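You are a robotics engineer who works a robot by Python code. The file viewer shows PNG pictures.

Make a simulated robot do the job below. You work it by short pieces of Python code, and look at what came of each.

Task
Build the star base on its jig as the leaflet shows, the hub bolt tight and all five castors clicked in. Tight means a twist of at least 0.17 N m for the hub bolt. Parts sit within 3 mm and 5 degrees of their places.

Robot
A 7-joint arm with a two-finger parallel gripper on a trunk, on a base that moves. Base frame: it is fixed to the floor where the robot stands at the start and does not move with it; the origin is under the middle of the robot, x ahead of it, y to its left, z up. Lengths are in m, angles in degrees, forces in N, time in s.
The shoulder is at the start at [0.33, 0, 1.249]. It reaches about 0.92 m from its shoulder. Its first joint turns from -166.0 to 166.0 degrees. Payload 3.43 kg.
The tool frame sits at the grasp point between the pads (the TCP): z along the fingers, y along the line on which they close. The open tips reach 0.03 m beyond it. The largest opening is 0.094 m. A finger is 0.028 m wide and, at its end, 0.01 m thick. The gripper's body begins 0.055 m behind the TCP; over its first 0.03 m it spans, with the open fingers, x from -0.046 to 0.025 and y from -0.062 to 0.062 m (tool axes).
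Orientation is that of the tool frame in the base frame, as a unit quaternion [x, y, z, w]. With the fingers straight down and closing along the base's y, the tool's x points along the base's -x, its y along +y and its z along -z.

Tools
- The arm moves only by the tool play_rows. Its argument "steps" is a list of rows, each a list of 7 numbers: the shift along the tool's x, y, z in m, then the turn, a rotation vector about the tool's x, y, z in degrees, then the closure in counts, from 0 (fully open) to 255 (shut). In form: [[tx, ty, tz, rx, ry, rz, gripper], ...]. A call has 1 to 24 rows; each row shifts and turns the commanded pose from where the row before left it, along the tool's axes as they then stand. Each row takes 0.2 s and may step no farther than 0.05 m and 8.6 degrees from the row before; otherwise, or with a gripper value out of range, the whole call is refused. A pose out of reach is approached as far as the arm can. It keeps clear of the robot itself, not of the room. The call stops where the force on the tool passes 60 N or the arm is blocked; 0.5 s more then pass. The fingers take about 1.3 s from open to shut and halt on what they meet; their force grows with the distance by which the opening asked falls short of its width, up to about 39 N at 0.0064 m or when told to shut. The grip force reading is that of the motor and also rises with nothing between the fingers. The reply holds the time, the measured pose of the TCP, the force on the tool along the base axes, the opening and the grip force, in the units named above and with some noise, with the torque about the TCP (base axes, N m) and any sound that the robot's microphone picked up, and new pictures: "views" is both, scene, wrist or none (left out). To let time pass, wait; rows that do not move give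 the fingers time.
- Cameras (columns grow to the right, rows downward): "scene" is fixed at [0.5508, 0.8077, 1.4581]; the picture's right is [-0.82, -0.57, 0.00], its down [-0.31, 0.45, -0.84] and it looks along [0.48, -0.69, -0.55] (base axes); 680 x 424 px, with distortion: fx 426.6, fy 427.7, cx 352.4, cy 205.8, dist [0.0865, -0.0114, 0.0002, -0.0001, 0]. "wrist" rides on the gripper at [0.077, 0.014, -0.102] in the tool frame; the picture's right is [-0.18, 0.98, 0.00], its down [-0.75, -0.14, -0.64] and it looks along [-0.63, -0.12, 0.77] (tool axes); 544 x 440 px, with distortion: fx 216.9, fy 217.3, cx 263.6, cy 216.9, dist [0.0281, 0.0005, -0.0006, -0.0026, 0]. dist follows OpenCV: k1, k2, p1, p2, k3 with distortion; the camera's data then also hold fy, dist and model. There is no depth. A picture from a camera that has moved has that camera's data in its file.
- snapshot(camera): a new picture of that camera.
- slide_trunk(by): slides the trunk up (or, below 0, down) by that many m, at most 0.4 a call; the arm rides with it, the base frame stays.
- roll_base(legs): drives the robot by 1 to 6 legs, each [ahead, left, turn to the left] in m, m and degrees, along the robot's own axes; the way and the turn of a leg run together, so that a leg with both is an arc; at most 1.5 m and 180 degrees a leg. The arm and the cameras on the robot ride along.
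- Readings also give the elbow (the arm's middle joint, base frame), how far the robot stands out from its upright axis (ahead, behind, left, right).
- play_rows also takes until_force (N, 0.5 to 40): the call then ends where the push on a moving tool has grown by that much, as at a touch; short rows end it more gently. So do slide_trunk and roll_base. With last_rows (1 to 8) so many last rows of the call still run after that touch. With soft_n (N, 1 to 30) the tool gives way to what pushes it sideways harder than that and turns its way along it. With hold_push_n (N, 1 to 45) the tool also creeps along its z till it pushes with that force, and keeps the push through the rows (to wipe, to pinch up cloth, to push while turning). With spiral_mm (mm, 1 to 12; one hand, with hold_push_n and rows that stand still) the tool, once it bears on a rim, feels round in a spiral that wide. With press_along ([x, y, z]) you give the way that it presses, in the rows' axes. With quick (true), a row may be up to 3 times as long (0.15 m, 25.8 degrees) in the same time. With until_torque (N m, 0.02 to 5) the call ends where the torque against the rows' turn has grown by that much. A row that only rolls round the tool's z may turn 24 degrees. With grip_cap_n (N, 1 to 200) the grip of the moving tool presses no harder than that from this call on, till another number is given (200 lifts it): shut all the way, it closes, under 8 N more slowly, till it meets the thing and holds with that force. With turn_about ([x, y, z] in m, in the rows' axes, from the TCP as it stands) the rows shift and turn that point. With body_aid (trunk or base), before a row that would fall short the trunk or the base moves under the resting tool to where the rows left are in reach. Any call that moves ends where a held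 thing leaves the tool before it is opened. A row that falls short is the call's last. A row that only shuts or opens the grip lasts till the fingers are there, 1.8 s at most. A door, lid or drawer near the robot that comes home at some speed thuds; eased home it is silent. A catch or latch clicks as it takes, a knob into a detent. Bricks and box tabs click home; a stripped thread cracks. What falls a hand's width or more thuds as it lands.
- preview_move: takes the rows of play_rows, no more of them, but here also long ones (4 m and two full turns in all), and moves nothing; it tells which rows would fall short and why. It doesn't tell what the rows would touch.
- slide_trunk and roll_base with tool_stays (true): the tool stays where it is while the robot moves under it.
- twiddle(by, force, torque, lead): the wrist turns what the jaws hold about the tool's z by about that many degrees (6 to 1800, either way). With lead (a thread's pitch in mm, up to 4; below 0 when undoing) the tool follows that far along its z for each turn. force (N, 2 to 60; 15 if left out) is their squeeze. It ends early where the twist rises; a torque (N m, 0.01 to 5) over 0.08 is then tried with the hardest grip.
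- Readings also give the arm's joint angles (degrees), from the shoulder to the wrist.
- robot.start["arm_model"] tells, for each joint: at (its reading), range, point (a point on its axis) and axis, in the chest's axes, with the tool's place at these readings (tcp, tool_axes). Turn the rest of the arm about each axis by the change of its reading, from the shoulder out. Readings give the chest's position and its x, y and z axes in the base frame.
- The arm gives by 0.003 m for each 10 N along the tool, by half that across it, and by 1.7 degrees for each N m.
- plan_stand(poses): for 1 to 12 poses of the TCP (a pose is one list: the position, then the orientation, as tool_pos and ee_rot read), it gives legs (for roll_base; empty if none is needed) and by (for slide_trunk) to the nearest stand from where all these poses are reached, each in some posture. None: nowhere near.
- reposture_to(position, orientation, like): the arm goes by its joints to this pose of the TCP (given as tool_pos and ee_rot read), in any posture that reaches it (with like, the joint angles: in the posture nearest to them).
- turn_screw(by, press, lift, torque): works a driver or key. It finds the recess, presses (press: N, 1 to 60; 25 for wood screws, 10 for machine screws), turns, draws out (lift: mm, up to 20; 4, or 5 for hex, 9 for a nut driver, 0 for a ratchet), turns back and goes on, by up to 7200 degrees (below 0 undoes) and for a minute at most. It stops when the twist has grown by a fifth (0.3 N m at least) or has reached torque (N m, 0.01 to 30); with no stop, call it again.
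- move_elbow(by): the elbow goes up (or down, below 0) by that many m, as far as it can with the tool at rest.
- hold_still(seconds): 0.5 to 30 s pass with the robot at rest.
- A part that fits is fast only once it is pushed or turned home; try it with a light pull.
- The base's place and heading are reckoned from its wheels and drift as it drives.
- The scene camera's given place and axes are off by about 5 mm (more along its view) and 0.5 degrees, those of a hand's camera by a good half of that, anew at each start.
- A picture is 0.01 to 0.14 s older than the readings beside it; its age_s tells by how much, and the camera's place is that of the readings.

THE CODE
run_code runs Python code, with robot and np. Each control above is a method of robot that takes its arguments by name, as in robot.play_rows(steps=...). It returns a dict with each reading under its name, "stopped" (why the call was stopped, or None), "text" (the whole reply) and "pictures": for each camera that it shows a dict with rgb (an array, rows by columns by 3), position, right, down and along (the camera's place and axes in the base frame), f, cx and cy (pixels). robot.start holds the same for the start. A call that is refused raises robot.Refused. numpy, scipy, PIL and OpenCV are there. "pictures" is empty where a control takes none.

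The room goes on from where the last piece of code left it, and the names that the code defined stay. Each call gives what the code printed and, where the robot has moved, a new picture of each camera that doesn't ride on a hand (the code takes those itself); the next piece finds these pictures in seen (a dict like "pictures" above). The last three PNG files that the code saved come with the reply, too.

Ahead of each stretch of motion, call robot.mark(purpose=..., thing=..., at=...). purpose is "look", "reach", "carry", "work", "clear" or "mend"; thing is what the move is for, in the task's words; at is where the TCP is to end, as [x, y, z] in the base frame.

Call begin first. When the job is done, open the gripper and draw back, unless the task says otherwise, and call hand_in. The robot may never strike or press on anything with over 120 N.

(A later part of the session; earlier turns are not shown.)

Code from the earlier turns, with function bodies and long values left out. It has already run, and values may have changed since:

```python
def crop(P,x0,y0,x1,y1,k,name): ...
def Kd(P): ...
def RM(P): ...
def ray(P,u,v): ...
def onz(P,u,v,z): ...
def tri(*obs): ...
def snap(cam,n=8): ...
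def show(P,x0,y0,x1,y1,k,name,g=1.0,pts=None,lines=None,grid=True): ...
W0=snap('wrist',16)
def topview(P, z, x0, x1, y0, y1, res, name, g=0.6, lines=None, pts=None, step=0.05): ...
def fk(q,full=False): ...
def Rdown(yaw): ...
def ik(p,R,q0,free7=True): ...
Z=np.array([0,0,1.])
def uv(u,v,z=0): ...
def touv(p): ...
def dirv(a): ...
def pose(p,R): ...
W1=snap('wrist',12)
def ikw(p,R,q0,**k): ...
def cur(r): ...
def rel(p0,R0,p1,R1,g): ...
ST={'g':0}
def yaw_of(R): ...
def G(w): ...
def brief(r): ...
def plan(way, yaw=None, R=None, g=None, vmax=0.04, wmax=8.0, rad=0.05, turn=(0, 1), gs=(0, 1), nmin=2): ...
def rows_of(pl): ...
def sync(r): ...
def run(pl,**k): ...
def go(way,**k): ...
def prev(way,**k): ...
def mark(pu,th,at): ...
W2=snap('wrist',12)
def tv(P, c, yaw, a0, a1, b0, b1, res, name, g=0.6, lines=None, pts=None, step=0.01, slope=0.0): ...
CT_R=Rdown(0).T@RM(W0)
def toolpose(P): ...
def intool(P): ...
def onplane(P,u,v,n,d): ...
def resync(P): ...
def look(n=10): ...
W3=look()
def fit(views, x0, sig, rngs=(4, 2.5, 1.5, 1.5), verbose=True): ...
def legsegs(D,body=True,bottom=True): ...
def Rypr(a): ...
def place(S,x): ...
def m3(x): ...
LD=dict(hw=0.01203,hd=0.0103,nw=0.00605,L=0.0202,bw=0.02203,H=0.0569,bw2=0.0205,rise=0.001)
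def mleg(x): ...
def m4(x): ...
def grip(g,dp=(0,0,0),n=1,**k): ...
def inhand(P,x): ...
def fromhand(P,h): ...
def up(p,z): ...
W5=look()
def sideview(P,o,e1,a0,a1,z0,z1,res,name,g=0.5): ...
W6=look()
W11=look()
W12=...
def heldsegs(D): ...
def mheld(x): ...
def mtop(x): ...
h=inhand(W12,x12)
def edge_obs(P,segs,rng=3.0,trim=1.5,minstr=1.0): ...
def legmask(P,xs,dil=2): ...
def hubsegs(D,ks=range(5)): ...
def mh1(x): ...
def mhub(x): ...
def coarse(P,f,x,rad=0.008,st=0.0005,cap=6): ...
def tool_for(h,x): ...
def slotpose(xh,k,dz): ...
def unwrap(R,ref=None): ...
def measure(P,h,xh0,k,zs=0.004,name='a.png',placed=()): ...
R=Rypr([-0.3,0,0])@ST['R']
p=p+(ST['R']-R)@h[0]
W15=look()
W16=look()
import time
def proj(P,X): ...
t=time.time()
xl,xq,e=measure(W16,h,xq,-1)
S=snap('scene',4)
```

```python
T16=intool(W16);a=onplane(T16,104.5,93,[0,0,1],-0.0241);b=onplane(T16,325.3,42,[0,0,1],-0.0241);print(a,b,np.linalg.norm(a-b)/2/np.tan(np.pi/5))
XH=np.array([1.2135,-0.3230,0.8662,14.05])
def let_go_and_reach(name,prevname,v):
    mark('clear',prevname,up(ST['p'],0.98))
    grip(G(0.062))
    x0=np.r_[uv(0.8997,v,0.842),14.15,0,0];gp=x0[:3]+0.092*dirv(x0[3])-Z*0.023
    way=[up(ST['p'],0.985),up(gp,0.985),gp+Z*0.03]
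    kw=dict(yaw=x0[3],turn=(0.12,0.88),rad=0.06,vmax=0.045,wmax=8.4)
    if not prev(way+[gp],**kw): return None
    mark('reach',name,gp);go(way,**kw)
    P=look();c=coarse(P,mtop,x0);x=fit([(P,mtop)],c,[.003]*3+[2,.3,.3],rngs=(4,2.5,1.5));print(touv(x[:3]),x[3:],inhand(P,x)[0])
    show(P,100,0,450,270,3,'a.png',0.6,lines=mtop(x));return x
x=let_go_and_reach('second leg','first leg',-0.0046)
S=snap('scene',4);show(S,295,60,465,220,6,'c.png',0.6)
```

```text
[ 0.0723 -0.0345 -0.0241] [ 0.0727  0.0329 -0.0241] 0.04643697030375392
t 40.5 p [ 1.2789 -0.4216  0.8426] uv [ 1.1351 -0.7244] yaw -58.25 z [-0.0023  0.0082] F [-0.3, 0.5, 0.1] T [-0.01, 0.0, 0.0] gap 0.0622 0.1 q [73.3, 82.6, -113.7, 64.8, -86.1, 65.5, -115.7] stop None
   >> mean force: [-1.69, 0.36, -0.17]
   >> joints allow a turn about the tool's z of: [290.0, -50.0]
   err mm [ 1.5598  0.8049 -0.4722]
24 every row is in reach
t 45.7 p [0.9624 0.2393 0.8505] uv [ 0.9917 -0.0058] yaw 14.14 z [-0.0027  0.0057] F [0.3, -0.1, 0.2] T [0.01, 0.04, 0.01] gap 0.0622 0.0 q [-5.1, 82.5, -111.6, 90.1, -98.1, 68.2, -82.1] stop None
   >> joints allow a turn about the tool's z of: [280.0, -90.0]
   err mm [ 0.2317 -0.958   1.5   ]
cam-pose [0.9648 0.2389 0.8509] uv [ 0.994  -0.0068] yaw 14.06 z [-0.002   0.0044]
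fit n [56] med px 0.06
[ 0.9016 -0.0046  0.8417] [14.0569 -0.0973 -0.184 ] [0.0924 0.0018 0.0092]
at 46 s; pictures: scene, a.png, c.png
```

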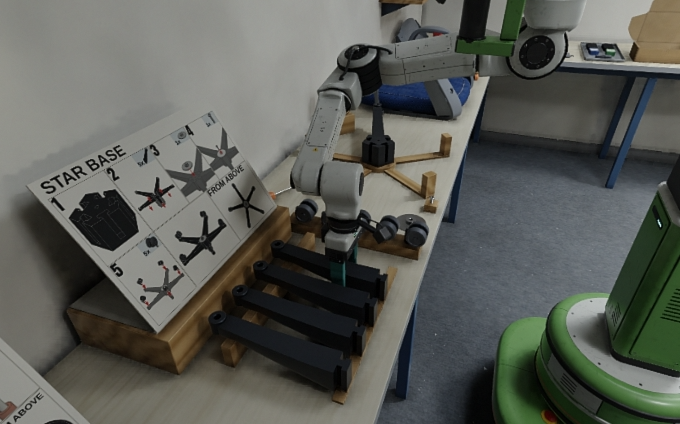

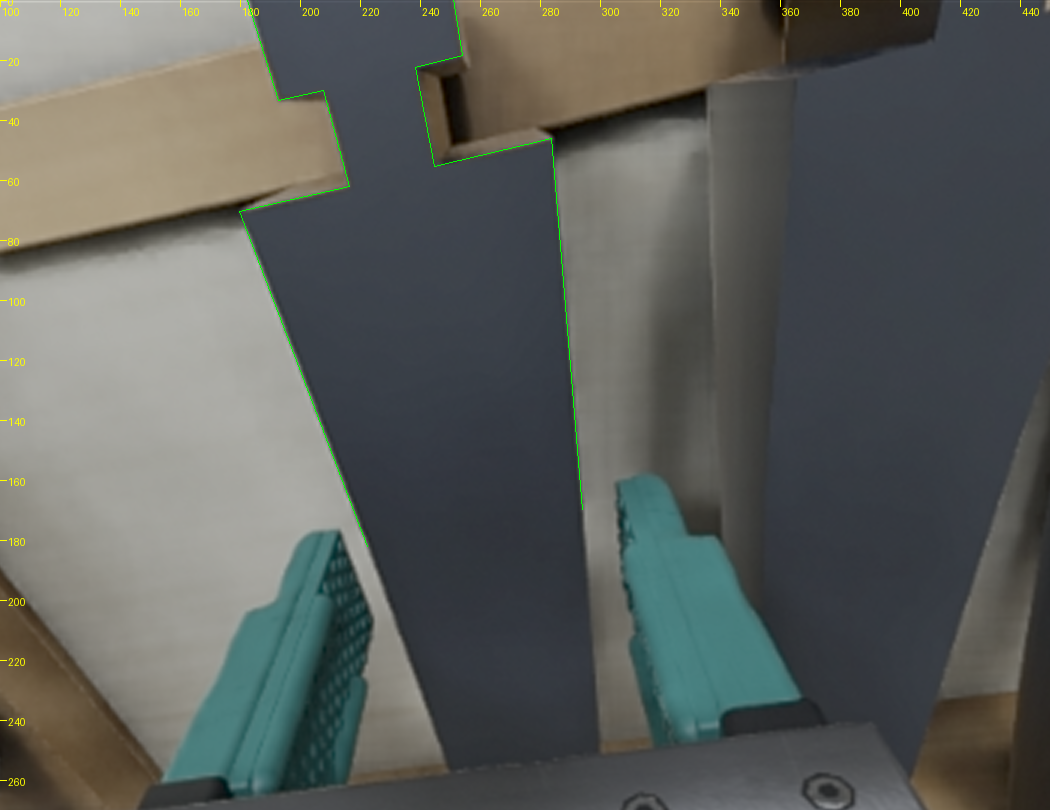

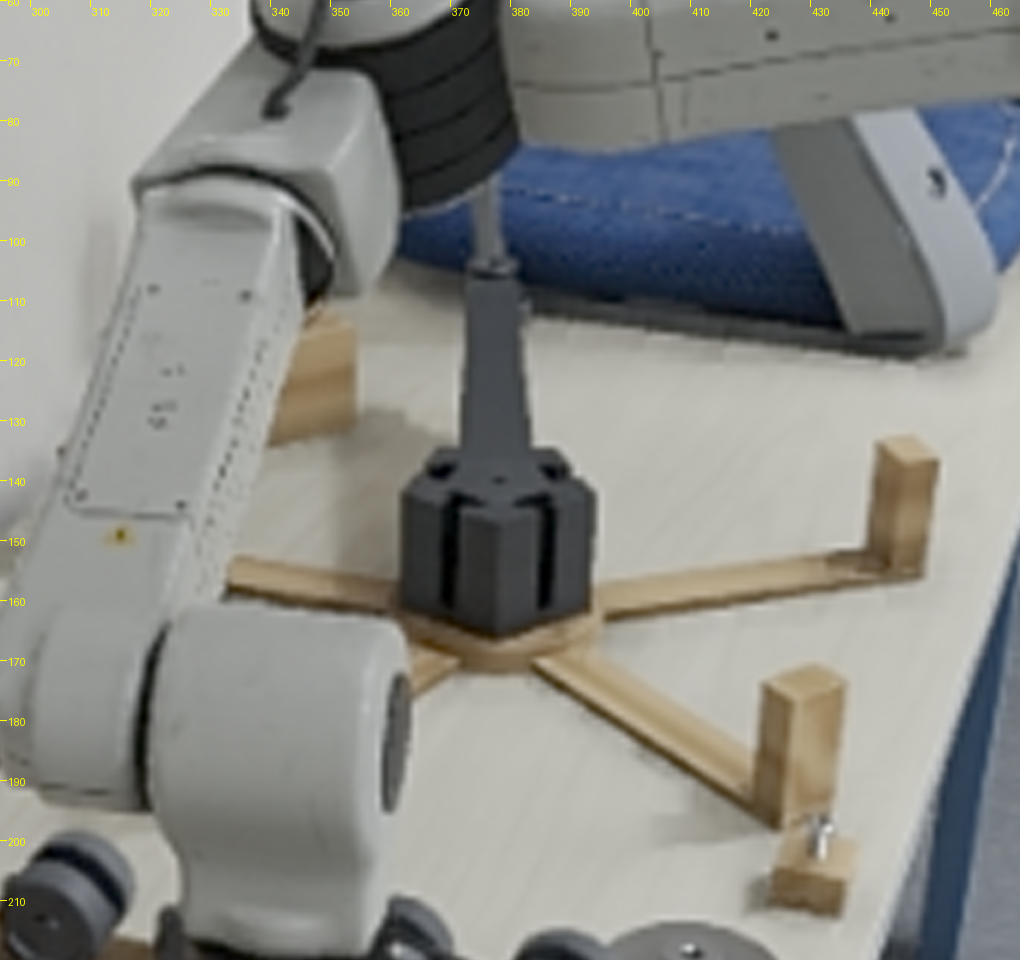

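```python
H0=(np.array([0.092,-0.0003,-0.0238]),Rdown(0).T@Rypr([0.1,-0.1,-0.2]))
def take_leg(x):
    gp=x[:3]+0.092*dirv(x[3])-Z*0.0232
    go([gp],yaw=x[3],vmax=0.012);r=grip(255)
    P=look(6);xl=fit([(P,mheld)],x,[.003]*3+[2,.4,.4],rngs=(8,5,2.5,1.5));h=inhand(P,xl);print(xl,h[0])
    assert 0.043<r['finger_gap']<0.047 and np.linalg.norm(h[0]-H0[0])<0.005
    return h
def carry_leg(name,h,k,via=(),turn=(0.15,0.85)):
    s=slotpose(XH,k,LD['H']+0.014);p,R=tool_for(h,s);y=unwrap(R,s[3])
    way=[up(ST['p'],0.985),*via,up(p,0.985),p];kw=dict(yaw=y,R=R,turn=turn,rad=0.06,vmax=0.036,wmax=8.2)
    if not prev(way+[p-Z*0.075],**kw): return None
    mark('carry',name,p-Z*(LD['H']+0.014));r=go(way,**kw)
    if r['stopped']: return None
    P=look();return measure(P,h,XH,k,zs=0.002)
h=take_leg(x)
xl,xq,e=carry_leg('second leg',h,-2)
```

```text
t 46.8 p [0.963  0.2427 0.8197] uv [ 0.9931 -0.0027] yaw 14.14 z [ 0.0025 -0.0037] F [-0.2, 0.5, 0.3] T [0.0, 0.01, 0.02] gap 0.0622 0.0 q [-6.7, 79.7, -113.4, 86.3, -99.8, 66.5, -83.0] stop None
   >> joints allow a turn about the tool's z of: [290.0, -90.0]
   err mm [-1.0284  2.0784  1.175 ]
t 48.1 p [0.9627 0.2426 0.8193] uv [ 0.9928 -0.0027] yaw 14.14 z [ 0.0045 -0.0035] F [1.0, -0.2, -0.6] T [0.02, -0.03, 0.02] gap 0.0453 38.7 q [-6.7, 79.7, -113.4, 86.4, -99.8, 66.5, -83.0] stop None
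   >> mean force: [-0.08, 0.1, -0.09]
   >> joints allow a turn about the tool's z of: [290.0, -90.0]
   err mm [-1.3284  1.9784  0.775 ]
cam-pose [0.9627 0.24   0.8184] uv [ 0.9921 -0.0052] yaw 14.21 z [ 0.0042 -0.0032]
fit n [80] med px 0.07
[ 0.8733  0.2181  0.8415 13.8335 -0.1376 -0.3101] [ 0.092   0.0006 -0.0234]
24 every row is in reach
t 52.0 p [ 1.0431 -0.0574  0.9824] uv [ 0.9966 -0.3133] yaw -61.85 z [0.0007 0.0089] F [-0.1, 0.1, -2.7] T [0.02, 0.05, 0.01] gap 0.0453 38.4 q [49.4, 99.2, -105.8, 129.4, -92.9, 71.5, -25.1] stop None
   >> joints allow a turn about the tool's z of: [200.0, -140.0]
   err mm [-0.0209  3.1583 -2.6   ]
t 55.0 p [ 1.137  -0.4111  0.9097] uv [ 1.0002 -0.6792] yaw -129.33 z [0. 0.] F [1.3, -0.3, -4.2] T [0.07, -0.04, 0.04] gap 0.0453 38.5 q [93.2, 94.5, -115.2, 101.4, -90.4, 64.4, -29.5] stop None
   >> joints allow a turn about the tool's z of: [200.0, -140.0]
   err mm [-0.6212  2.5015 -4.2776]
cam-pose [ 1.1352 -0.4104  0.9106] uv [ 0.9986 -0.678 ] yaw -129.42 z [-0.0012 -0.0011]
fit n [18] med px 0.05
leg [   1.1941   -0.3396    0.9338 -129.8183    0.0109   -0.0781] hub [ 1.2101 -0.3208  0.8675 14.0414] tenon foot off (radial,lateral,up) mm [-1.3953 -0.2187  9.3791] yaw off 0.14
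at 55 s; pictures: scene, a.png
```

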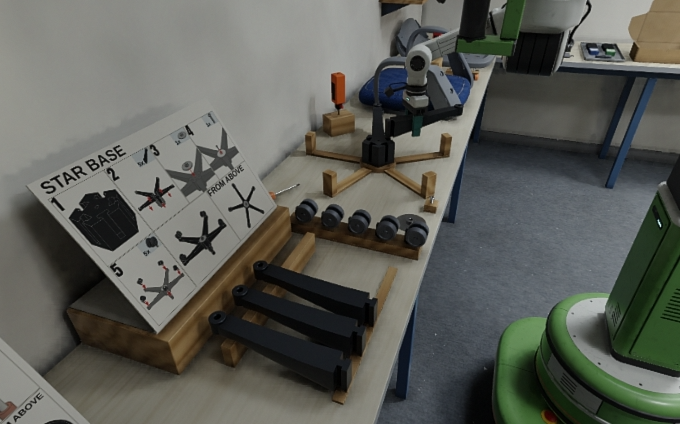

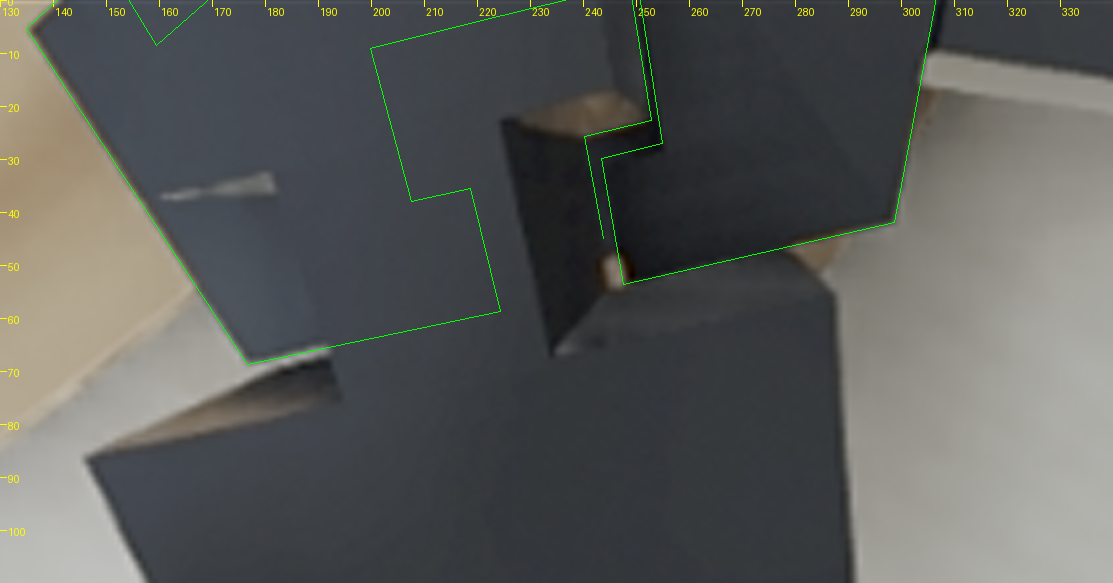

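```python
def insert(h,xl,xq,e,k):
    s=slotpose(xq,k,0);dy=(xl[3]-s[3]+180)%360-180
    R=Rypr([-dy,0,0])@ST['R'];p=ST['p']-np.r_[e[:2],0]+(ST['R']-R)@h[0];z0=p[2]
    r=go([p-Z*0.002,p-Z*(e[2]+LD['H']+0.005)],yaw=unwrap(R),R=R,vmax=0.004,turn=(0,0.05),rad=0.001,until_force=6)
    P=look();print('leg top above hub top mm %.1f'%((ST['p'][2]-h[0][2]-xq[2])*1000))
    show(P,0,0,400,200,2.8,'b.png',0.6);return P
P=insert(h,xl,xq,e,-2)
```

```text
t 59.4 p [ 1.1359 -0.4126  0.8423] uv [ 0.9988 -0.6804] yaw -129.95 z [-0.0008  0.0018] F [-0.7, -1.1, -3.2] T [0.05, 0.01, 0.05] gap 0.0453 38.7 q [91.2, 88.4, -120.2, 96.4, -95.6, 60.3, -29.2] stop stopped in row 20: the force on the tool changed by as much as was asked; the commanded pose now lies on the row's line, as far along as the tool got
   >> joints allow a turn about the tool's z of: [230.0, -140.0]
   >> stopped in row 20: the force on the tool changed by as much as was asked; the commanded pose now lies on the row's line, as far along as the tool got
   err mm [ 1.6251 -1.1842  2.9497]
cam-pose [ 1.1334 -0.4111  0.8425] uv [ 0.9967 -0.6783] yaw -129.83 z [-0.0027  0.0018]
leg top above hub top mm -1.7
at 59 s; pictures: scene, b.png
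```

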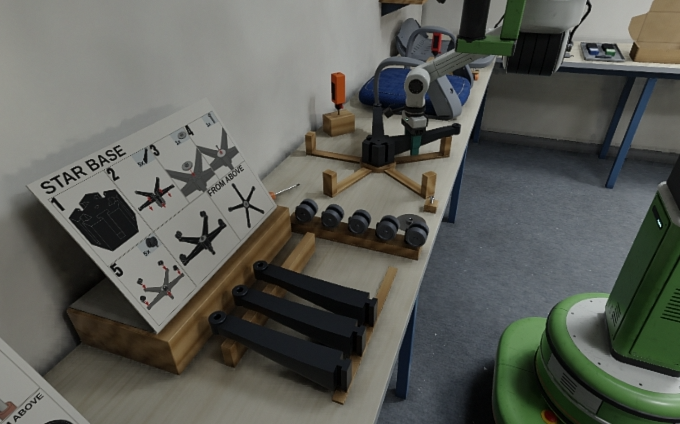

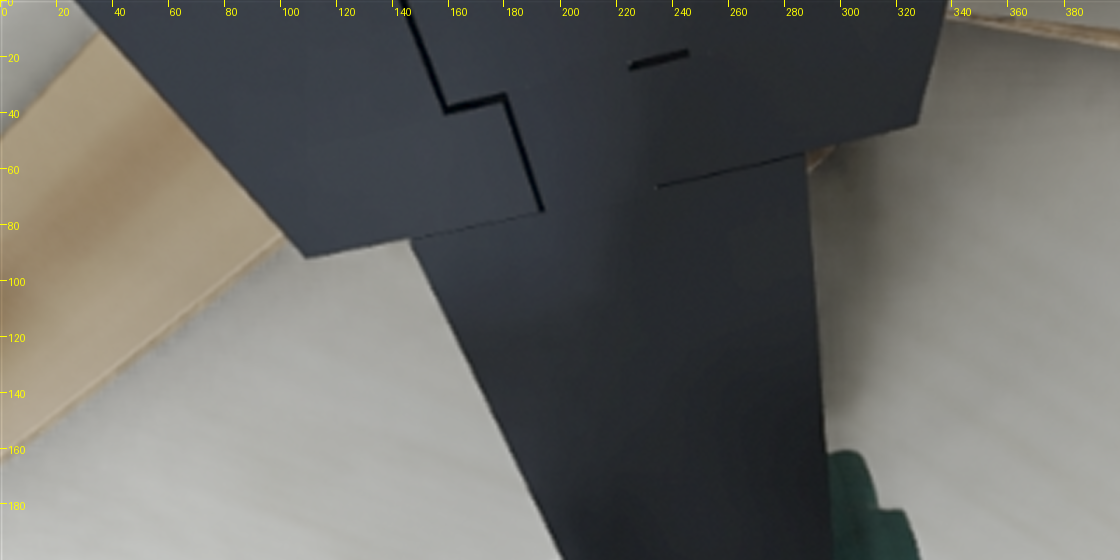

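```python
x=let_go_and_reach('third leg','second leg',0.0712)
```

```text
t 60.4 p [ 1.1366 -0.4128  0.843 ] uv [ 0.9994 -0.6807] yaw -129.95 z [-0.0008  0.0018] F [1.1, -0.3, -0.3] T [-0.01, 0.0, -0.01] gap 0.062 0.2 q [91.0, 88.3, -120.2, 96.2, -95.5, 60.3, -29.2] stop None
   >> mean force: [-0.72, -0.54, -0.48]
   >> joints allow a turn about the tool's z of: [230.0, -140.0]
   err mm [ 3.2302 -1.6843  0.5171]
24 every row is in reach
t 64.1 p [ 1.0374 -0.0346  0.9866] uv [ 0.9967 -0.2898] yaw -54.00 z [0. 0.] F [-0.3, -0.2, 1.0] T [0.01, 0.01, -0.01] gap 0.062 0.0 q [44.4, 98.7, -105.2, 128.5, -92.5, 72.8, -29.0] stop None
   >> joints allow a turn about the tool's z of: [200.0, -140.0]
   err mm [ 3.5132 -3.1506  1.6   ]
t 66.9 p [0.9461 0.3097 0.8503] uv [0.9933 0.0664] yaw 14.36 z [-0.002  -0.0003] F [0.4, 0.3, -0.1] T [0.01, 0.01, -0.02] gap 0.062 0.1 q [-16.0, 80.6, -108.9, 75.4, -94.7, 69.5, -86.6] stop None
   >> joints allow a turn about the tool's z of: [260.0, -80.0]
   err mm [ 2.6542 -4.0094  1.3   ]
cam-pose [0.9468 0.3093 0.8486] uv [0.9939 0.0659] yaw 14.22 z [-0.0011 -0.0031]
fit n [57] med px 0.05
[0.9004 0.0703 0.8417] [13.9851  0.0134 -0.2225] [0.0935 0.0043 0.0071]
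at 67 s; pictures: scene, a.png
```

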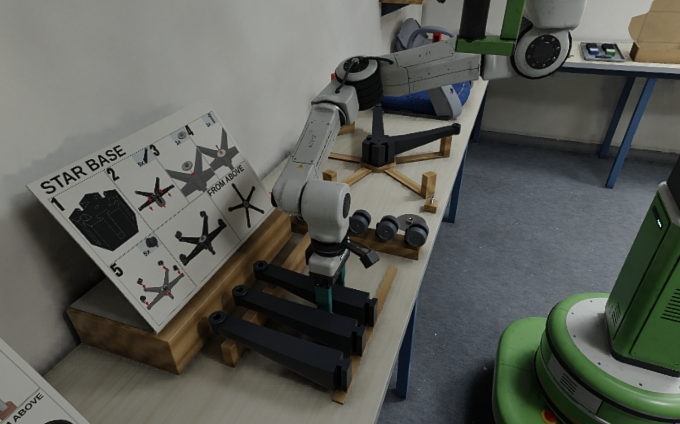

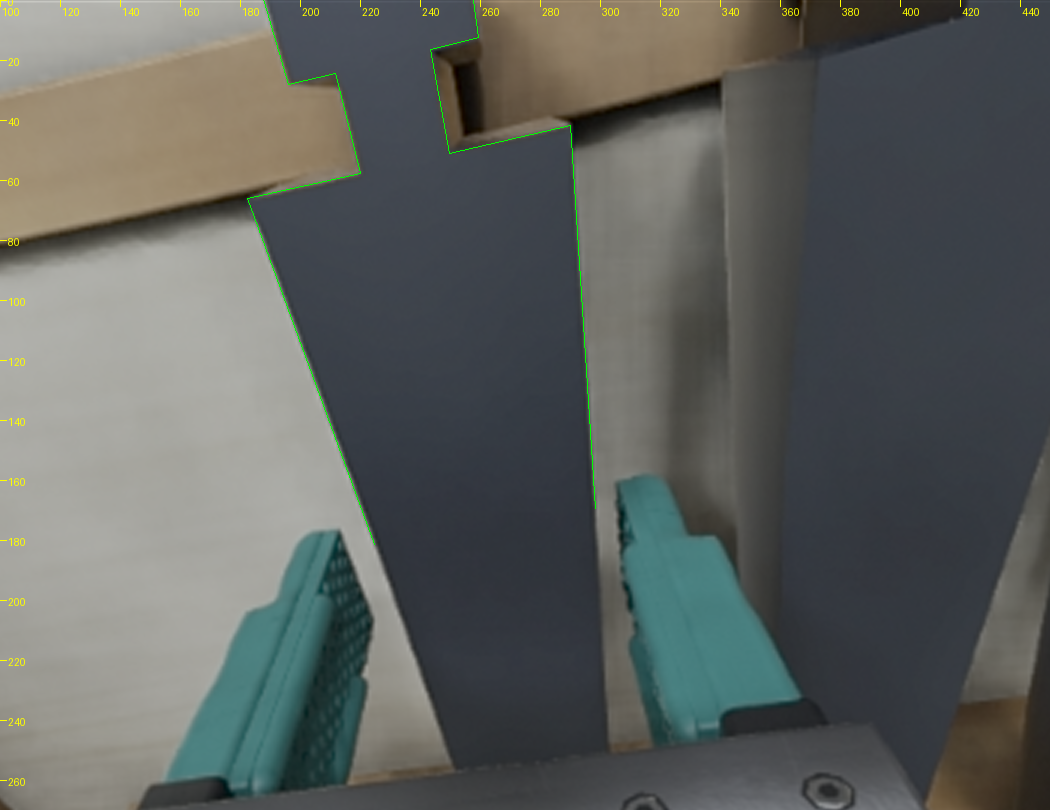

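```python
h=take_leg(x)
XH=np.array([1.212,-0.320,0.8665,14.05])
xl,xq,e=carry_leg('third leg',h,-3,turn=(0.13,0.86))
```

```text
t 68.2 p [0.9443 0.3149 0.8205] uv [0.9928 0.0719] yaw 14.36 z [-0.0022  0.0017] F [-0.2, 0.6, 0.0] T [-0.04, -0.01, -0.01] gap 0.062 0.1 q [-17.5, 78.0, -109.9, 71.8, -95.8, 67.6, -87.8] stop None
   >> joints allow a turn about the tool's z of: [260.0, -80.0]
   err mm [-0.1349  2.1793  2.0168]
t 69.6 p [0.9442 0.3148 0.8205] uv [0.9927 0.0718] yaw 14.02 z [-0.002  -0.0002] F [0.3, 0.7, 1.8] T [-0.01, 0.0, -0.02] gap 0.045 38.5 q [-17.5, 78.0, -109.9, 71.8, -95.8, 67.6, -87.5] stop None
   >> mean force: [0.16, 0.1, 0.62]
   >> joints allow a turn about the tool's z of: [260.0, -80.0]
   err mm [-0.2349  2.0793  2.0168]
cam-pose [0.9459 0.3137 0.8212] uv [0.9941 0.0703] yaw 13.96 z [-0.0001 -0.0019]
fit n [80] med px 0.06
[ 0.8562  0.2915  0.8424 13.9221 -0.1079 -0.2476] [ 0.0925  0.0001 -0.0211]
24 every row is in reach
t 73.6 p [1.0115 0.0517 0.9834] uv [ 0.9929 -0.1997] yaw -99.01 z [0.0022 0.0098] F [0.1, -0.1, -2.7] T [0.07, -0.03, 0.02] gap 0.045 38.5 q [28.4, 96.9, -104.6, 123.1, -92.5, 73.5, 27.0] stop None
   >> joints allow a turn about the tool's z of: [140.0, -190.0]
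   err mm [-3.6015 -0.8456 -1.6   ]
t 77.4 p [ 1.1004 -0.2751  0.9118] uv [ 0.9984 -0.5384] yaw 158.21 z [0.0015 0.0079] F [0.4, 0.3, -3.2] T [-0.01, -0.03, 0.01] gap 0.045 38.3 q [83.6, 94.5, -115.3, 118.7, -98.4, 65.3, 71.5] stop None
   >> joints allow a turn about the tool's z of: [100.0, -240.0]
   err mm [-1.6049  0.5315 -4.4087]
cam-pose [ 1.0998 -0.2734  0.9108] uv [ 0.9982 -0.5366] yaw -201.82 z [0.0029 0.0086]
fit n [17] med px 0.02
leg [  1.1856  -0.308    0.9318 158.1635  -0.1593  -0.6896] hub [ 1.2106 -0.3161  0.8665 13.9981] tenon foot off (radial,lateral,up) mm [0.2209 1.2732 8.4132] yaw off 0.17
at 77 s; pictures: scene, a.png
```

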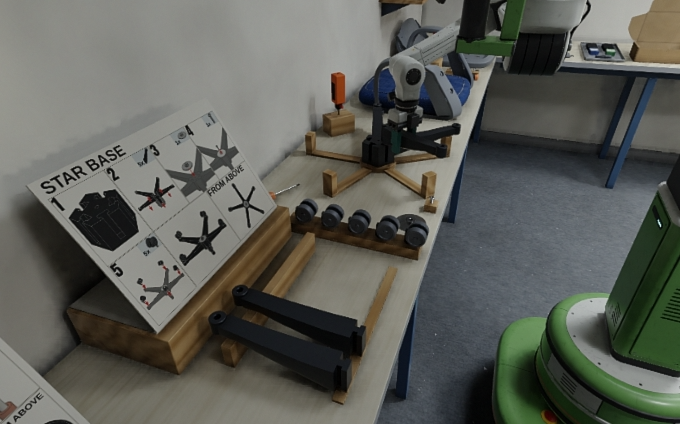

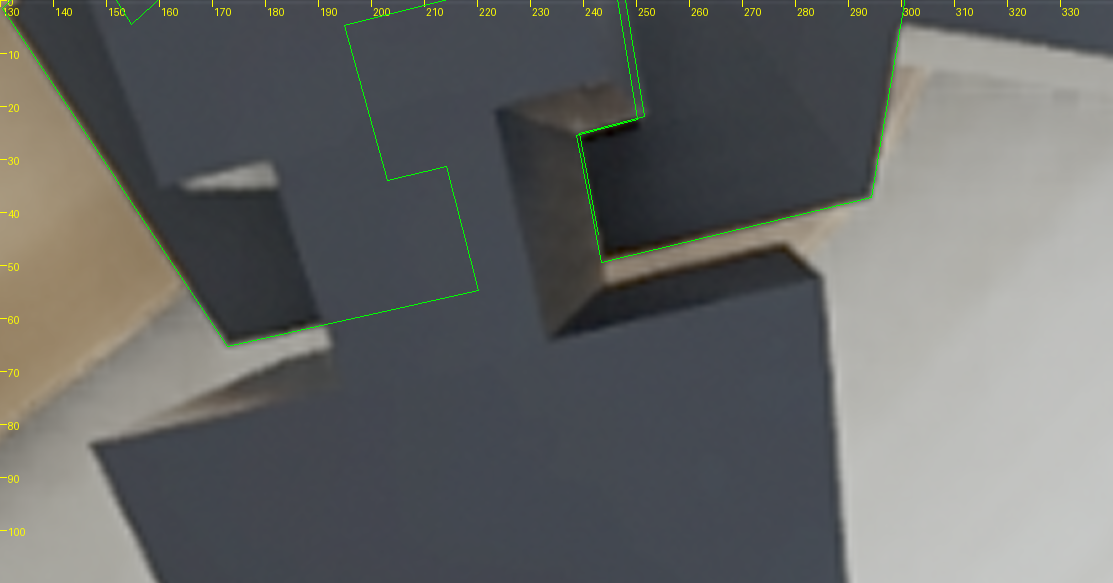

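```python
def insert(h,xl,xq,e,k):
    s=slotpose(xq,k,0);want=np.r_[s[3],xl[4]+0.6*(s[4]-xl[4]),xl[5]+0.6*(s[5]-0.1-xl[5])]
    dR=Rypr(want)@Rypr(xl[3:6]).T;R=dR@ST['R'];foot=place(np.array([0.005,0,-LD['H']]),xl)
    p=foot+dR@(ST['p']-foot)-np.r_[e[:2],0]
    r=go([p-Z*0.002,p-Z*(e[2]+LD['H']+0.005)],yaw=unwrap(R),R=R,vmax=0.004,turn=(0,0.05),rad=0.001,until_force=6)
    P=look();print('leg top above hub top mm %.1f'%((ST['p'][2]-h[0][2]-xq[2])*1000))
    show(P,0,0,400,200,2.8,'b.png',0.6);return P
P=insert(h,xl,xq,e,-3)
```

```text
t 82.0 p [ 1.1015 -0.2735  0.8449] uv [ 0.9998 -0.5371] yaw 157.96 z [ 0. -0.] F [-2.4, -0.2, -0.9] T [-0.06, -0.26, -0.09] gap 0.045 38.7 q [80.9, 88.0, -121.3, 113.4, -105.6, 62.4, 72.8] stop stopped in row 20: the force on the tool changed by as much as was asked; the commanded pose now lies on the row's line, as far along as the tool got
   >> joints allow a turn about the tool's z of: [130.0, -250.0]
   >> stopped in row 20: the force on the tool changed by as much as was asked; the commanded pose now lies on the row's line, as far along as the tool got
   err mm [ 0.8945 -1.5983  4.4773]
cam-pose [ 1.1018 -0.2704  0.846 ] uv [ 1.0009 -0.5342] yaw -202.05 z [0.0008 0.0009]
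leg top above hub top mm 0.6
at 82 s; pictures: scene, b.png
```

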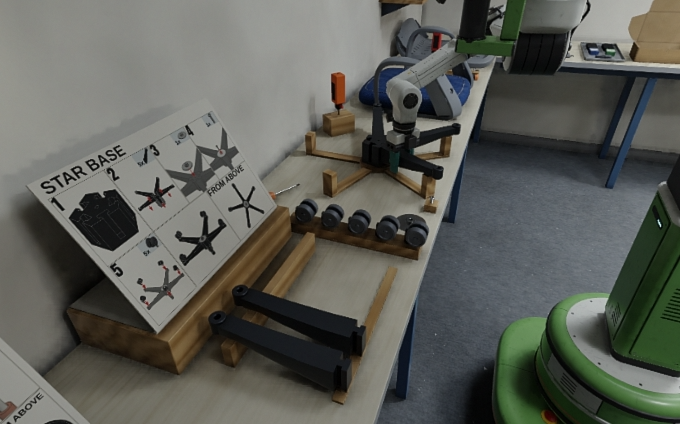

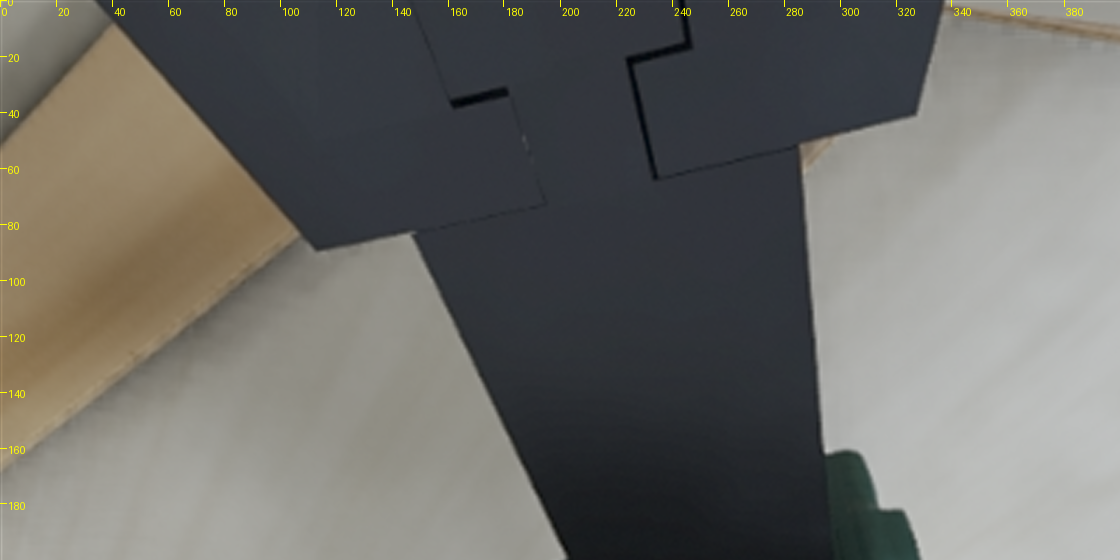

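```python
def flush(P,h,c1,c2):
    T=intool(P);a=onplane(T,*c1,[0,0,1],h[0][2]);b=onplane(T,*c2,[0,0,1],h[0][2]);w=np.linalg.norm(a-b)/2/np.tan(np.pi/5)
    print('proud mm %.2f'%((0.0464/w-1)*(h[0][2]+0.1017)*1000))
flush(P,h,(113,89.3),(327.3,40.7))
def let_go_and_reach(name,prevname,v):
    mark('clear',prevname,up(ST['p'],0.98))
    grip(G(0.062))
    x0=np.r_[uv(0.900,v,0.842),14.05,0,0];gp=x0[:3]+0.092*dirv(x0[3])-Z*0.023
    way=[up(ST['p'],0.985),up(gp,0.985),gp+Z*0.065]
    kw=dict(yaw=x0[3],turn=(0.10,0.92),rad=0.06,vmax=0.045,wmax=8.4)
    if not prev(way+[gp],**kw): return None
    mark('reach',name,gp);go(way,**kw)
    P=look();c=coarse(P,mtop,x0);x=fit([(P,mtop)],c,[.003]*3+[2,.3,.3],rngs=(4,2.5,1.5));print(touv(x[:3]),x[3:],inhand(P,x)[0])
    show(P,0,0,544,440,2,'a.png',0.6,lines=mtop(x));ST['P']=P;return x
x=let_go_and_reach('fourth leg','third leg',0.1455)
```

```text
proud mm 0.11
t 82.8 p [ 1.1018 -0.2736  0.8446] uv [ 1.0001 -0.5373] yaw 157.96 z [ 0. -0.] F [0.2, -0.5, -0.1] T [-0.01, 0.01, 0.0] gap 0.062 0.1 q [80.8, 88.0, -121.3, 113.3, -105.6, 62.4, 72.8] stop None
   >> mean force: [-0.54, -0.09, -0.36]
   >> joints allow a turn about the tool's z of: [130.0, -250.0]
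   err mm [-0.0449 -3.1761 -1.387 ]
24 every row is in reach
t 86.5 p [1.0165 0.0405 0.9861] uv [ 0.995  -0.2118] yaw -95.59 z [-0.0044 -0.004 ] F [0.6, 0.0, -0.4] T [-0.01, -0.02, 0.0] gap 0.062 0.2 q [30.0, 97.6, -104.5, 123.3, -91.3, 74.0, 21.8] stop None
   >> joints allow a turn about the tool's z of: [150.0, -190.0]
   err mm [-0.8058 -3.4474  1.1   ]
t 90.2 p [0.923  0.3836 0.8844] uv [0.9892 0.1437] yaw 14.01 z [-0.0002  0.002 ] F [-0.1, -0.9, -0.1] T [0.01, -0.02, -0.02] gap 0.062 0.1 q [-27.2, 82.0, -104.5, 60.8, -90.1, 73.4, -91.2] stop None
   >> joints allow a turn about the tool's z of: [260.0, -80.0]
   err mm [-2.4236 -2.0256  0.4   ]
cam-pose [0.9238 0.3829 0.8846] uv [0.9897 0.1428] yaw 14.17 z [ 0.0022 -0.0011]
fit n [49] med px 0.06
[0.9004 0.1439 0.8422] [14.942   0.1025 -0.0436] [0.0894 0.0009 0.0422]
at 90 s; pictures: scene, a.png
```

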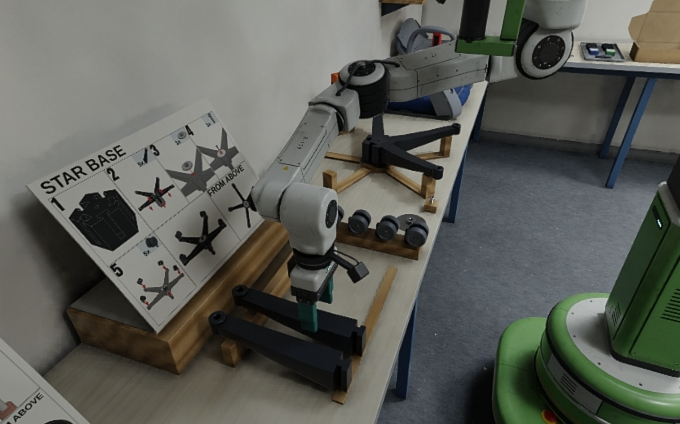

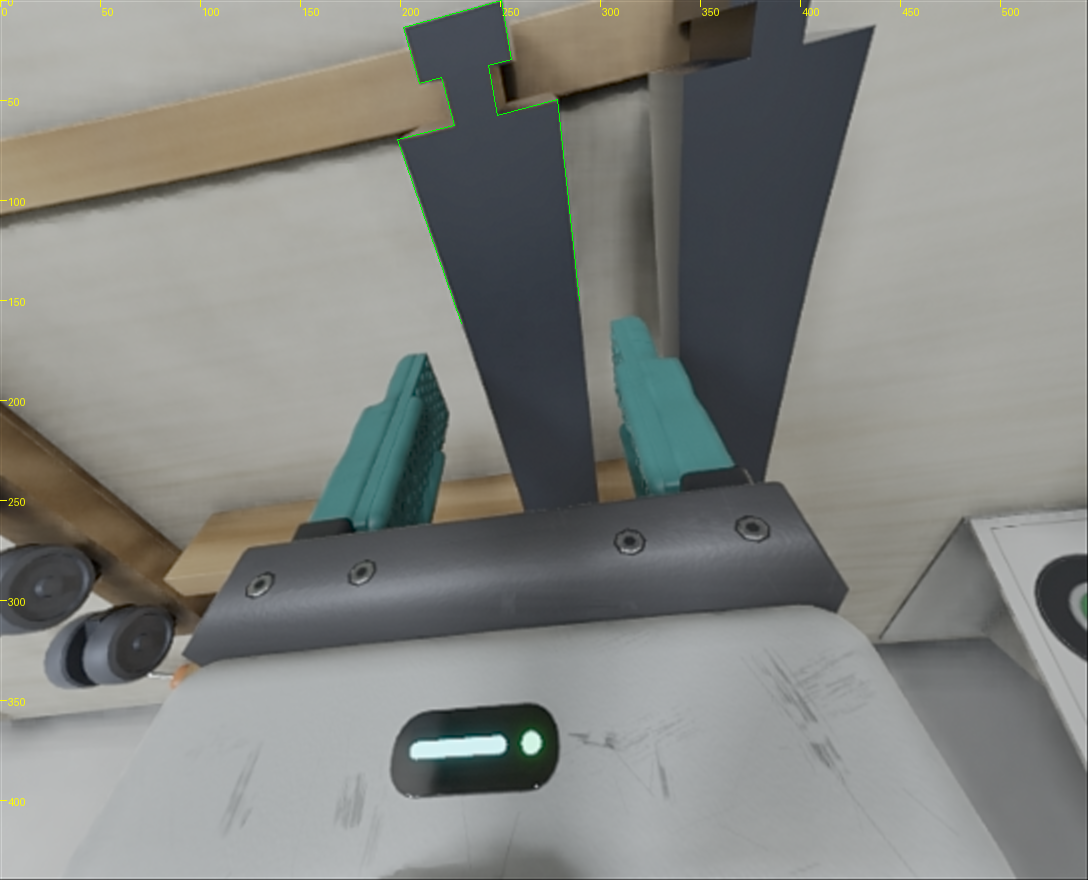

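```python
def take_leg(x):
    gp=x[:3]+0.092*dirv(x[3])-Z*0.0235
    go([gp+Z*0.04,gp],yaw=x[3],vmax=0.018,turn=(0,0.5));r=grip(255)
    P=look(6);xl=fit([(P,mheld)],coarse(P,mtop,x,rad=0.003),[.003]*3+[2,.4,.4],rngs=(8,5,2.5,1.5));h=inhand(P,xl);print(xl,h[0])
    assert 0.043<r['finger_gap']<0.047 and np.linalg.norm(h[0]-H0[0])<0.005
    return h
Wleg4=ST['P']
h=take_leg(x)
XH=np.array([1.214,-0.316,0.8665,14.05])
xl,xq,e=carry_leg('fourth leg',h,-4,turn=(0.12,0.88))
```

```text
t 91.7 p [0.9262 0.3853 0.8188] uv [0.9927 0.1446] yaw 15.06 z [0. 0.] F [0.1, 0.2, 0.1] T [-0.03, -0.02, -0.02] gap 0.062 0.1 q [-29.8, 76.0, -106.3, 53.0, -91.8, 68.7, -96.1] stop None
   >> joints allow a turn about the tool's z of: [270.0, -70.0]
   err mm [ 0.3259 -0.2485  0.0566]
t 93.0 p [0.9261 0.3852 0.8189] uv [0.9925 0.1445] yaw 15.06 z [-0.002  -0.0003] F [-1.0, -0.8, 2.0] T [-0.01, -0.05, 0.0] gap 0.0453 38.7 q [-29.7, 76.0, -106.3, 53.0, -91.8, 68.7, -96.2] stop None
   >> mean force: [0.04, -0.45, 0.61]
   >> joints allow a turn about the tool's z of: [270.0, -70.0]
   err mm [ 0.2259 -0.3485  0.1566]
cam-pose [0.9276 0.3854 0.8174] uv [0.9941 0.1444] yaw 15.15 z [ 0.0012 -0.0012]
fit n [80] med px 0.08
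[ 0.8382  0.3606  0.8413 15.6092 -0.1818 -0.2925] [ 0.0928 -0.0006 -0.024 ]
24 every row is in reach
t 97.9 p [1.0575 0.1243 0.9842] uv [ 1.0554 -0.1408] yaw -133.74 z [-0.0034  0.0029] F [-0.4, 0.3, -2.7] T [0.0, -0.03, 0.01] gap 0.0453 38.3 q [19.4, 96.7, -104.3, 106.7, -87.5, 74.2, 53.6] stop None
   >> joints allow a turn about the tool's z of: [120.0, -220.0]
   err mm [-1.4073 -1.404  -0.8   ]
t 102.7 p [ 1.2188 -0.1992  0.9097] uv [ 1.1318 -0.4941] yaw 85.70 z [-0.0098  0.0018] F [-0.7, 0.4, -3.1] T [-0.04, 0.01, -0.01] gap 0.0453 38.4 q [61.5, 95.5, -116.2, 97.4, -87.0, 63.8, 142.0] stop None
   >> joints allow a turn about the tool's z of: [30.0, -310.0]
   err mm [-3.464  -1.7963 -3.62  ]
cam-pose [ 1.2195 -0.1976  0.9111] uv [ 1.1329 -0.4927] yaw -274.37 z [-0.0085  0.0027]
fit n [14] med px 0.01
leg [ 1.2133 -0.2902  0.935  86.0758 -0.2679  0.2802] hub [ 1.2154 -0.3141  0.8668 14.0007] tenon foot off (radial,lateral,up) mm [-2.18    4.0439 11.2863] yaw off 0.08
at 103 s; pictures: scene, a.png
```

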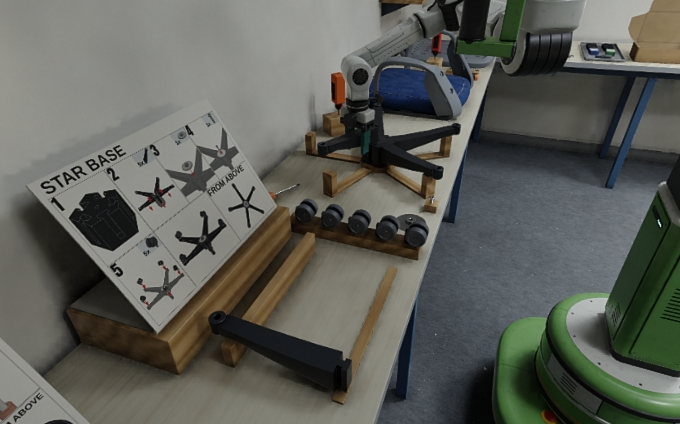

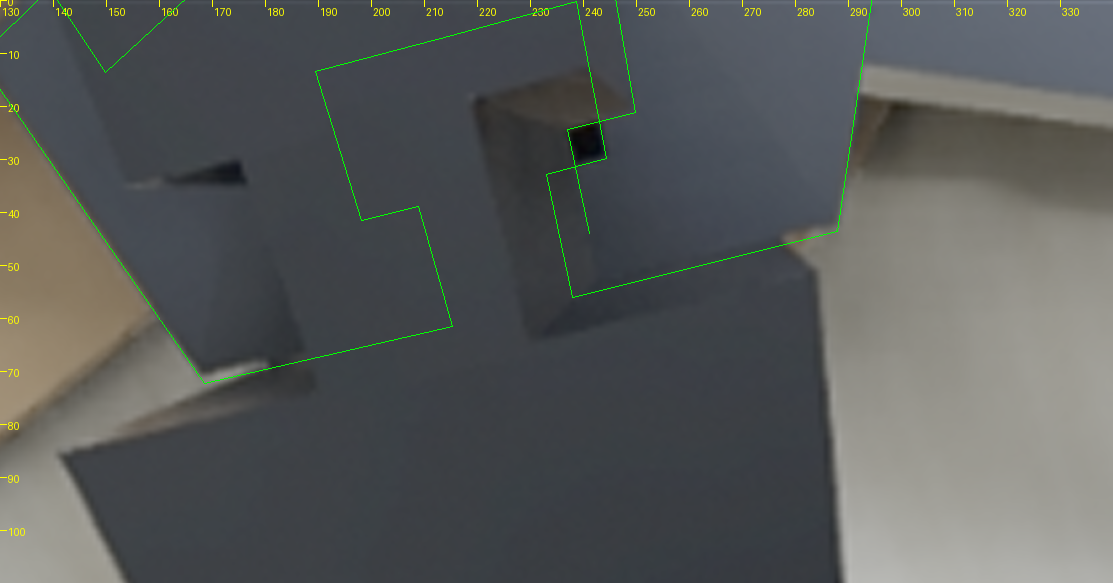

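```python
def closer(h,xl,xq,e,k,gap=0.005):
    s=slotpose(xq,k,0);want=np.r_[s[3],xl[4]+0.6*(s[4]-xl[4]),xl[5]+0.6*(s[5]-0.1-xl[5])]
    dR=Rypr(want)@Rypr(xl[3:6]).T;R=dR@ST['R'];foot=place(np.array([0.005,0,-LD['H']]),xl)
    p=foot+dR@(ST['p']-foot)-e+Z*gap
    go([p],yaw=unwrap(R),R=R,vmax=0.004)
    return measure(look(),h,xq,k,zs=0.002)
xl,xq,e=closer(h,xl,xq,e,-4)
if np.linalg.norm(e[:2])<0.002: P=insert(h,xl,xq,e,-4)
```

```text
t 103.5 p [ 1.2219 -0.1975  0.9043] uv [ 1.1353 -0.4932] yaw 85.22 z [-0.0041  0.0044] F [0.7, -0.4, -3.5] T [-0.03, -0.04, 0.02] gap 0.0453 39.3 q [60.9, 94.8, -116.5, 96.6, -87.6, 63.2, 142.6] stop None
   >> joints allow a turn about the tool's z of: [30.0, -310.0]
   err mm [-1.7696 -1.85   -0.3792]
cam-pose [ 1.2251 -0.1959  0.9039] uv [ 1.1387 -0.4924] yaw -274.87 z [-0.003  0.003]
fit n [22] med px 0.07
leg [ 1.2179 -0.2884  0.9276 85.5749 -0.288  -0.0953] hub [ 1.2174 -0.3153  0.8668 13.9773] tenon foot off (radial,lateral,up) mm [0.9528 1.338  3.9726] yaw off -0.40
t 107.7 p [ 1.2228 -0.1981  0.8419] uv [ 1.136 -0.494] yaw 85.54 z [ 0.0012 -0.0043] F [1.3, 2.1, -1.9] T [0.03, 0.01, 0.01] gap 0.0453 38.4 q [58.8, 89.0, -120.8, 91.8, -92.4, 59.4, 142.2] stop stopped in row 19: the force on the tool changed by as much as was asked; the commanded pose now lies on the row's line, as far along as the tool got
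   >> joints allow a turn about the tool's z of: [30.0, -310.0]
   >> stopped in row 19: the force on the tool changed by as much as was asked; the commanded pose now lies on the row's line, as far along as the tool got
   err mm [-2.8764 -1.3013  4.0832]
cam-pose [ 1.2257 -0.1968  0.8427] uv [ 1.1391 -0.4935] yaw -274.37 z [ 0.003  -0.0034]
leg top above hub top mm -0.0
at 108 s; pictures: scene, a.png, b.png
```

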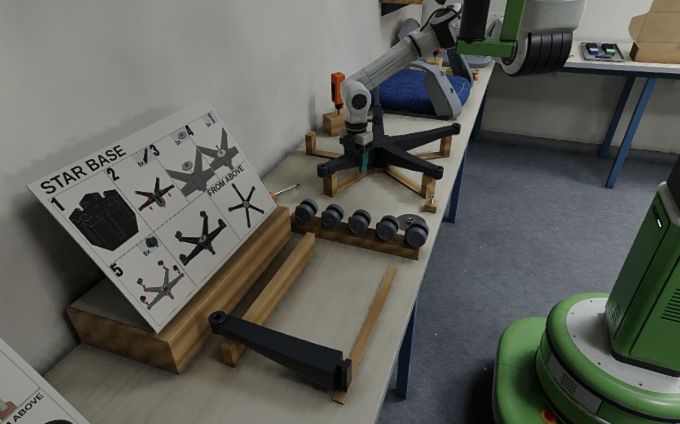

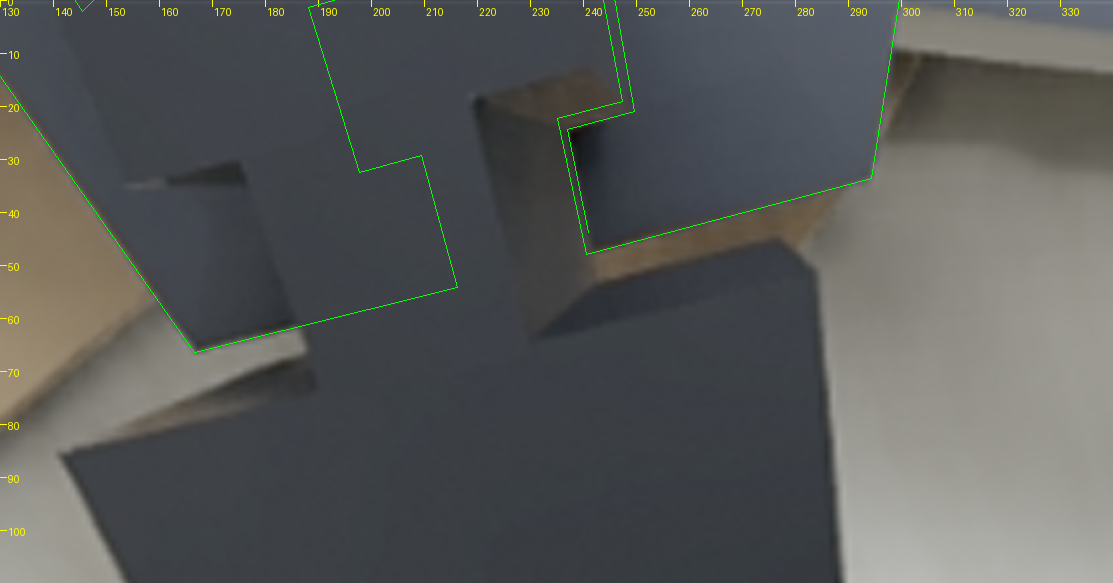

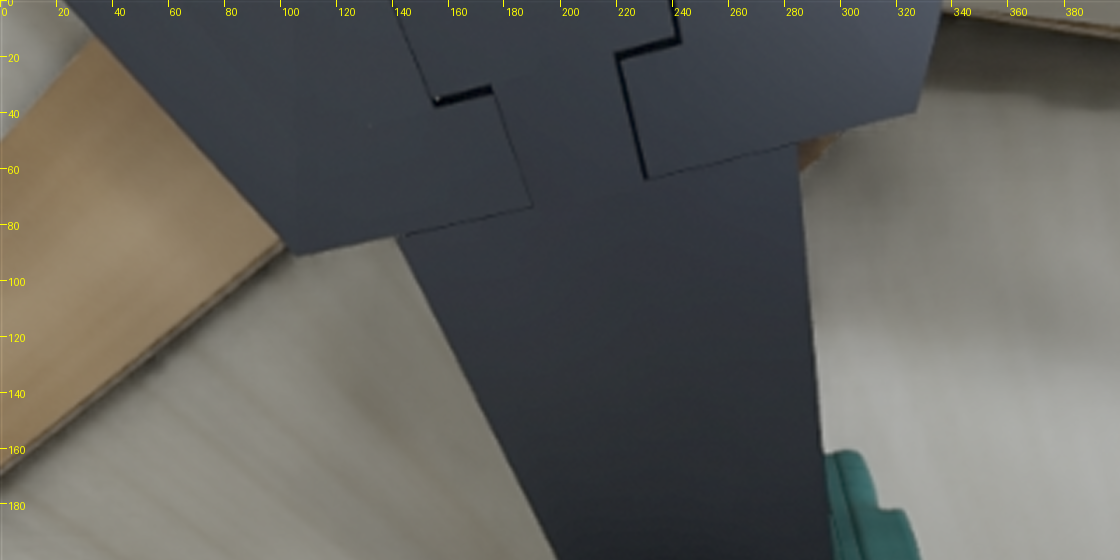

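```python
flush(P,h,(106,91.3),(327.3,40))
CT_p=np.array([0.0805,0.0164,-0.1017]);DC=np.array([0.0035,0.0022,0])
_snap=snap
def fixcam(P):
    if not P.get('fixed'): P['position']=P['position']+RM(P)@CT_R.T@DC;P['fixed']=True
    return P
def snap(cam,n=8):
    P=_snap(cam,n);return fixcam(P) if cam=='wrist' else P
for P_ in(W0,W1,W2,W3,W5,W6,W11,W12,Wleg4,P):fixcam(P_)
resync(P)
XH=np.array([1.2142,-0.3188,0.8665,14.0]);H0[0][0]=0.0945
def take_leg(x):
    gp=x[:3]+0.0945*dirv(x[3])-Z*0.0235
    go([gp+Z*0.04,gp],yaw=x[3],vmax=0.018,turn=(0,0.5));r=grip(255)
    P=look(6);xl=fit([(P,mheld)],coarse(P,mtop,x,rad=0.003),[.003]*3+[2,.4,.4],rngs=(8,5,2.5,1.5));h=inhand(P,xl);print(xl,h[0])
    assert 0.043<r['finger_gap']<0.047 and np.linalg.norm(h[0]-H0[0])<0.005
    return h
x=let_go_and_reach('fifth leg','fourth leg',0.2195)
```

```text
proud mm 0.10
cam-pose [ 1.2234 -0.1977  0.8427] uv [ 1.1367 -0.4937] yaw -274.37 z [ 0.003  -0.0034]
t 109.1 p [ 1.2226 -0.1985  0.842 ] uv [ 1.1357 -0.4943] yaw 85.54 z [-0.0001 -0.0028] F [0.0, -0.1, 0.6] T [0.02, -0.01, 0.0] gap 0.0621 0.1 q [58.9, 89.1, -120.8, 91.9, -92.4, 59.4, 142.2] stop None
   >> mean force: [0.25, 0.73, -0.35]
   >> joints allow a turn about the tool's z of: [30.0, -310.0]
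   err mm [-0.8298 -0.8468 -0.7026]
24 every row is in reach
t 113.7 p [1.0698 0.1152 0.9854] uv [ 1.0651 -0.1526] yaw -131.69 z [-0.0045  0.0002] F [-0.2, 0.8, 0.5] T [-0.03, -0.03, -0.03] gap 0.0621 0.0 q [20.8, 97.5, -105.0, 105.7, -86.3, 73.6, 48.8] stop None
   >> joints allow a turn about the tool's z of: [120.0, -220.0]
   err mm [-1.7439 -1.684   0.4   ]
t 118.3 p [0.9063 0.456  0.8846] uv [0.9909 0.218 ] yaw 14.14 z [-0.0057 -0.0027] F [0.2, 0.6, 0.6] T [-0.03, -0.02, 0.01] gap 0.0621 0.1 q [-42.1, 80.1, -101.6, 34.8, -85.8, 75.3, -102.9] stop None
   >> joints allow a turn about the tool's z of: [270.0, -60.0]
   err mm [-0.8456 -1.3328  0.6   ]
cam-pose [0.905  0.4553 0.8848] uv [0.9894 0.2177] yaw 14.07 z [-0.0051 -0.0019]
fit n [50] med px 0.05
[0.8983 0.222  0.8416] [14.0155  0.1496 -0.0616] [0.0909 0.0039 0.0436]
at 118 s; pictures: scene, a.png
```

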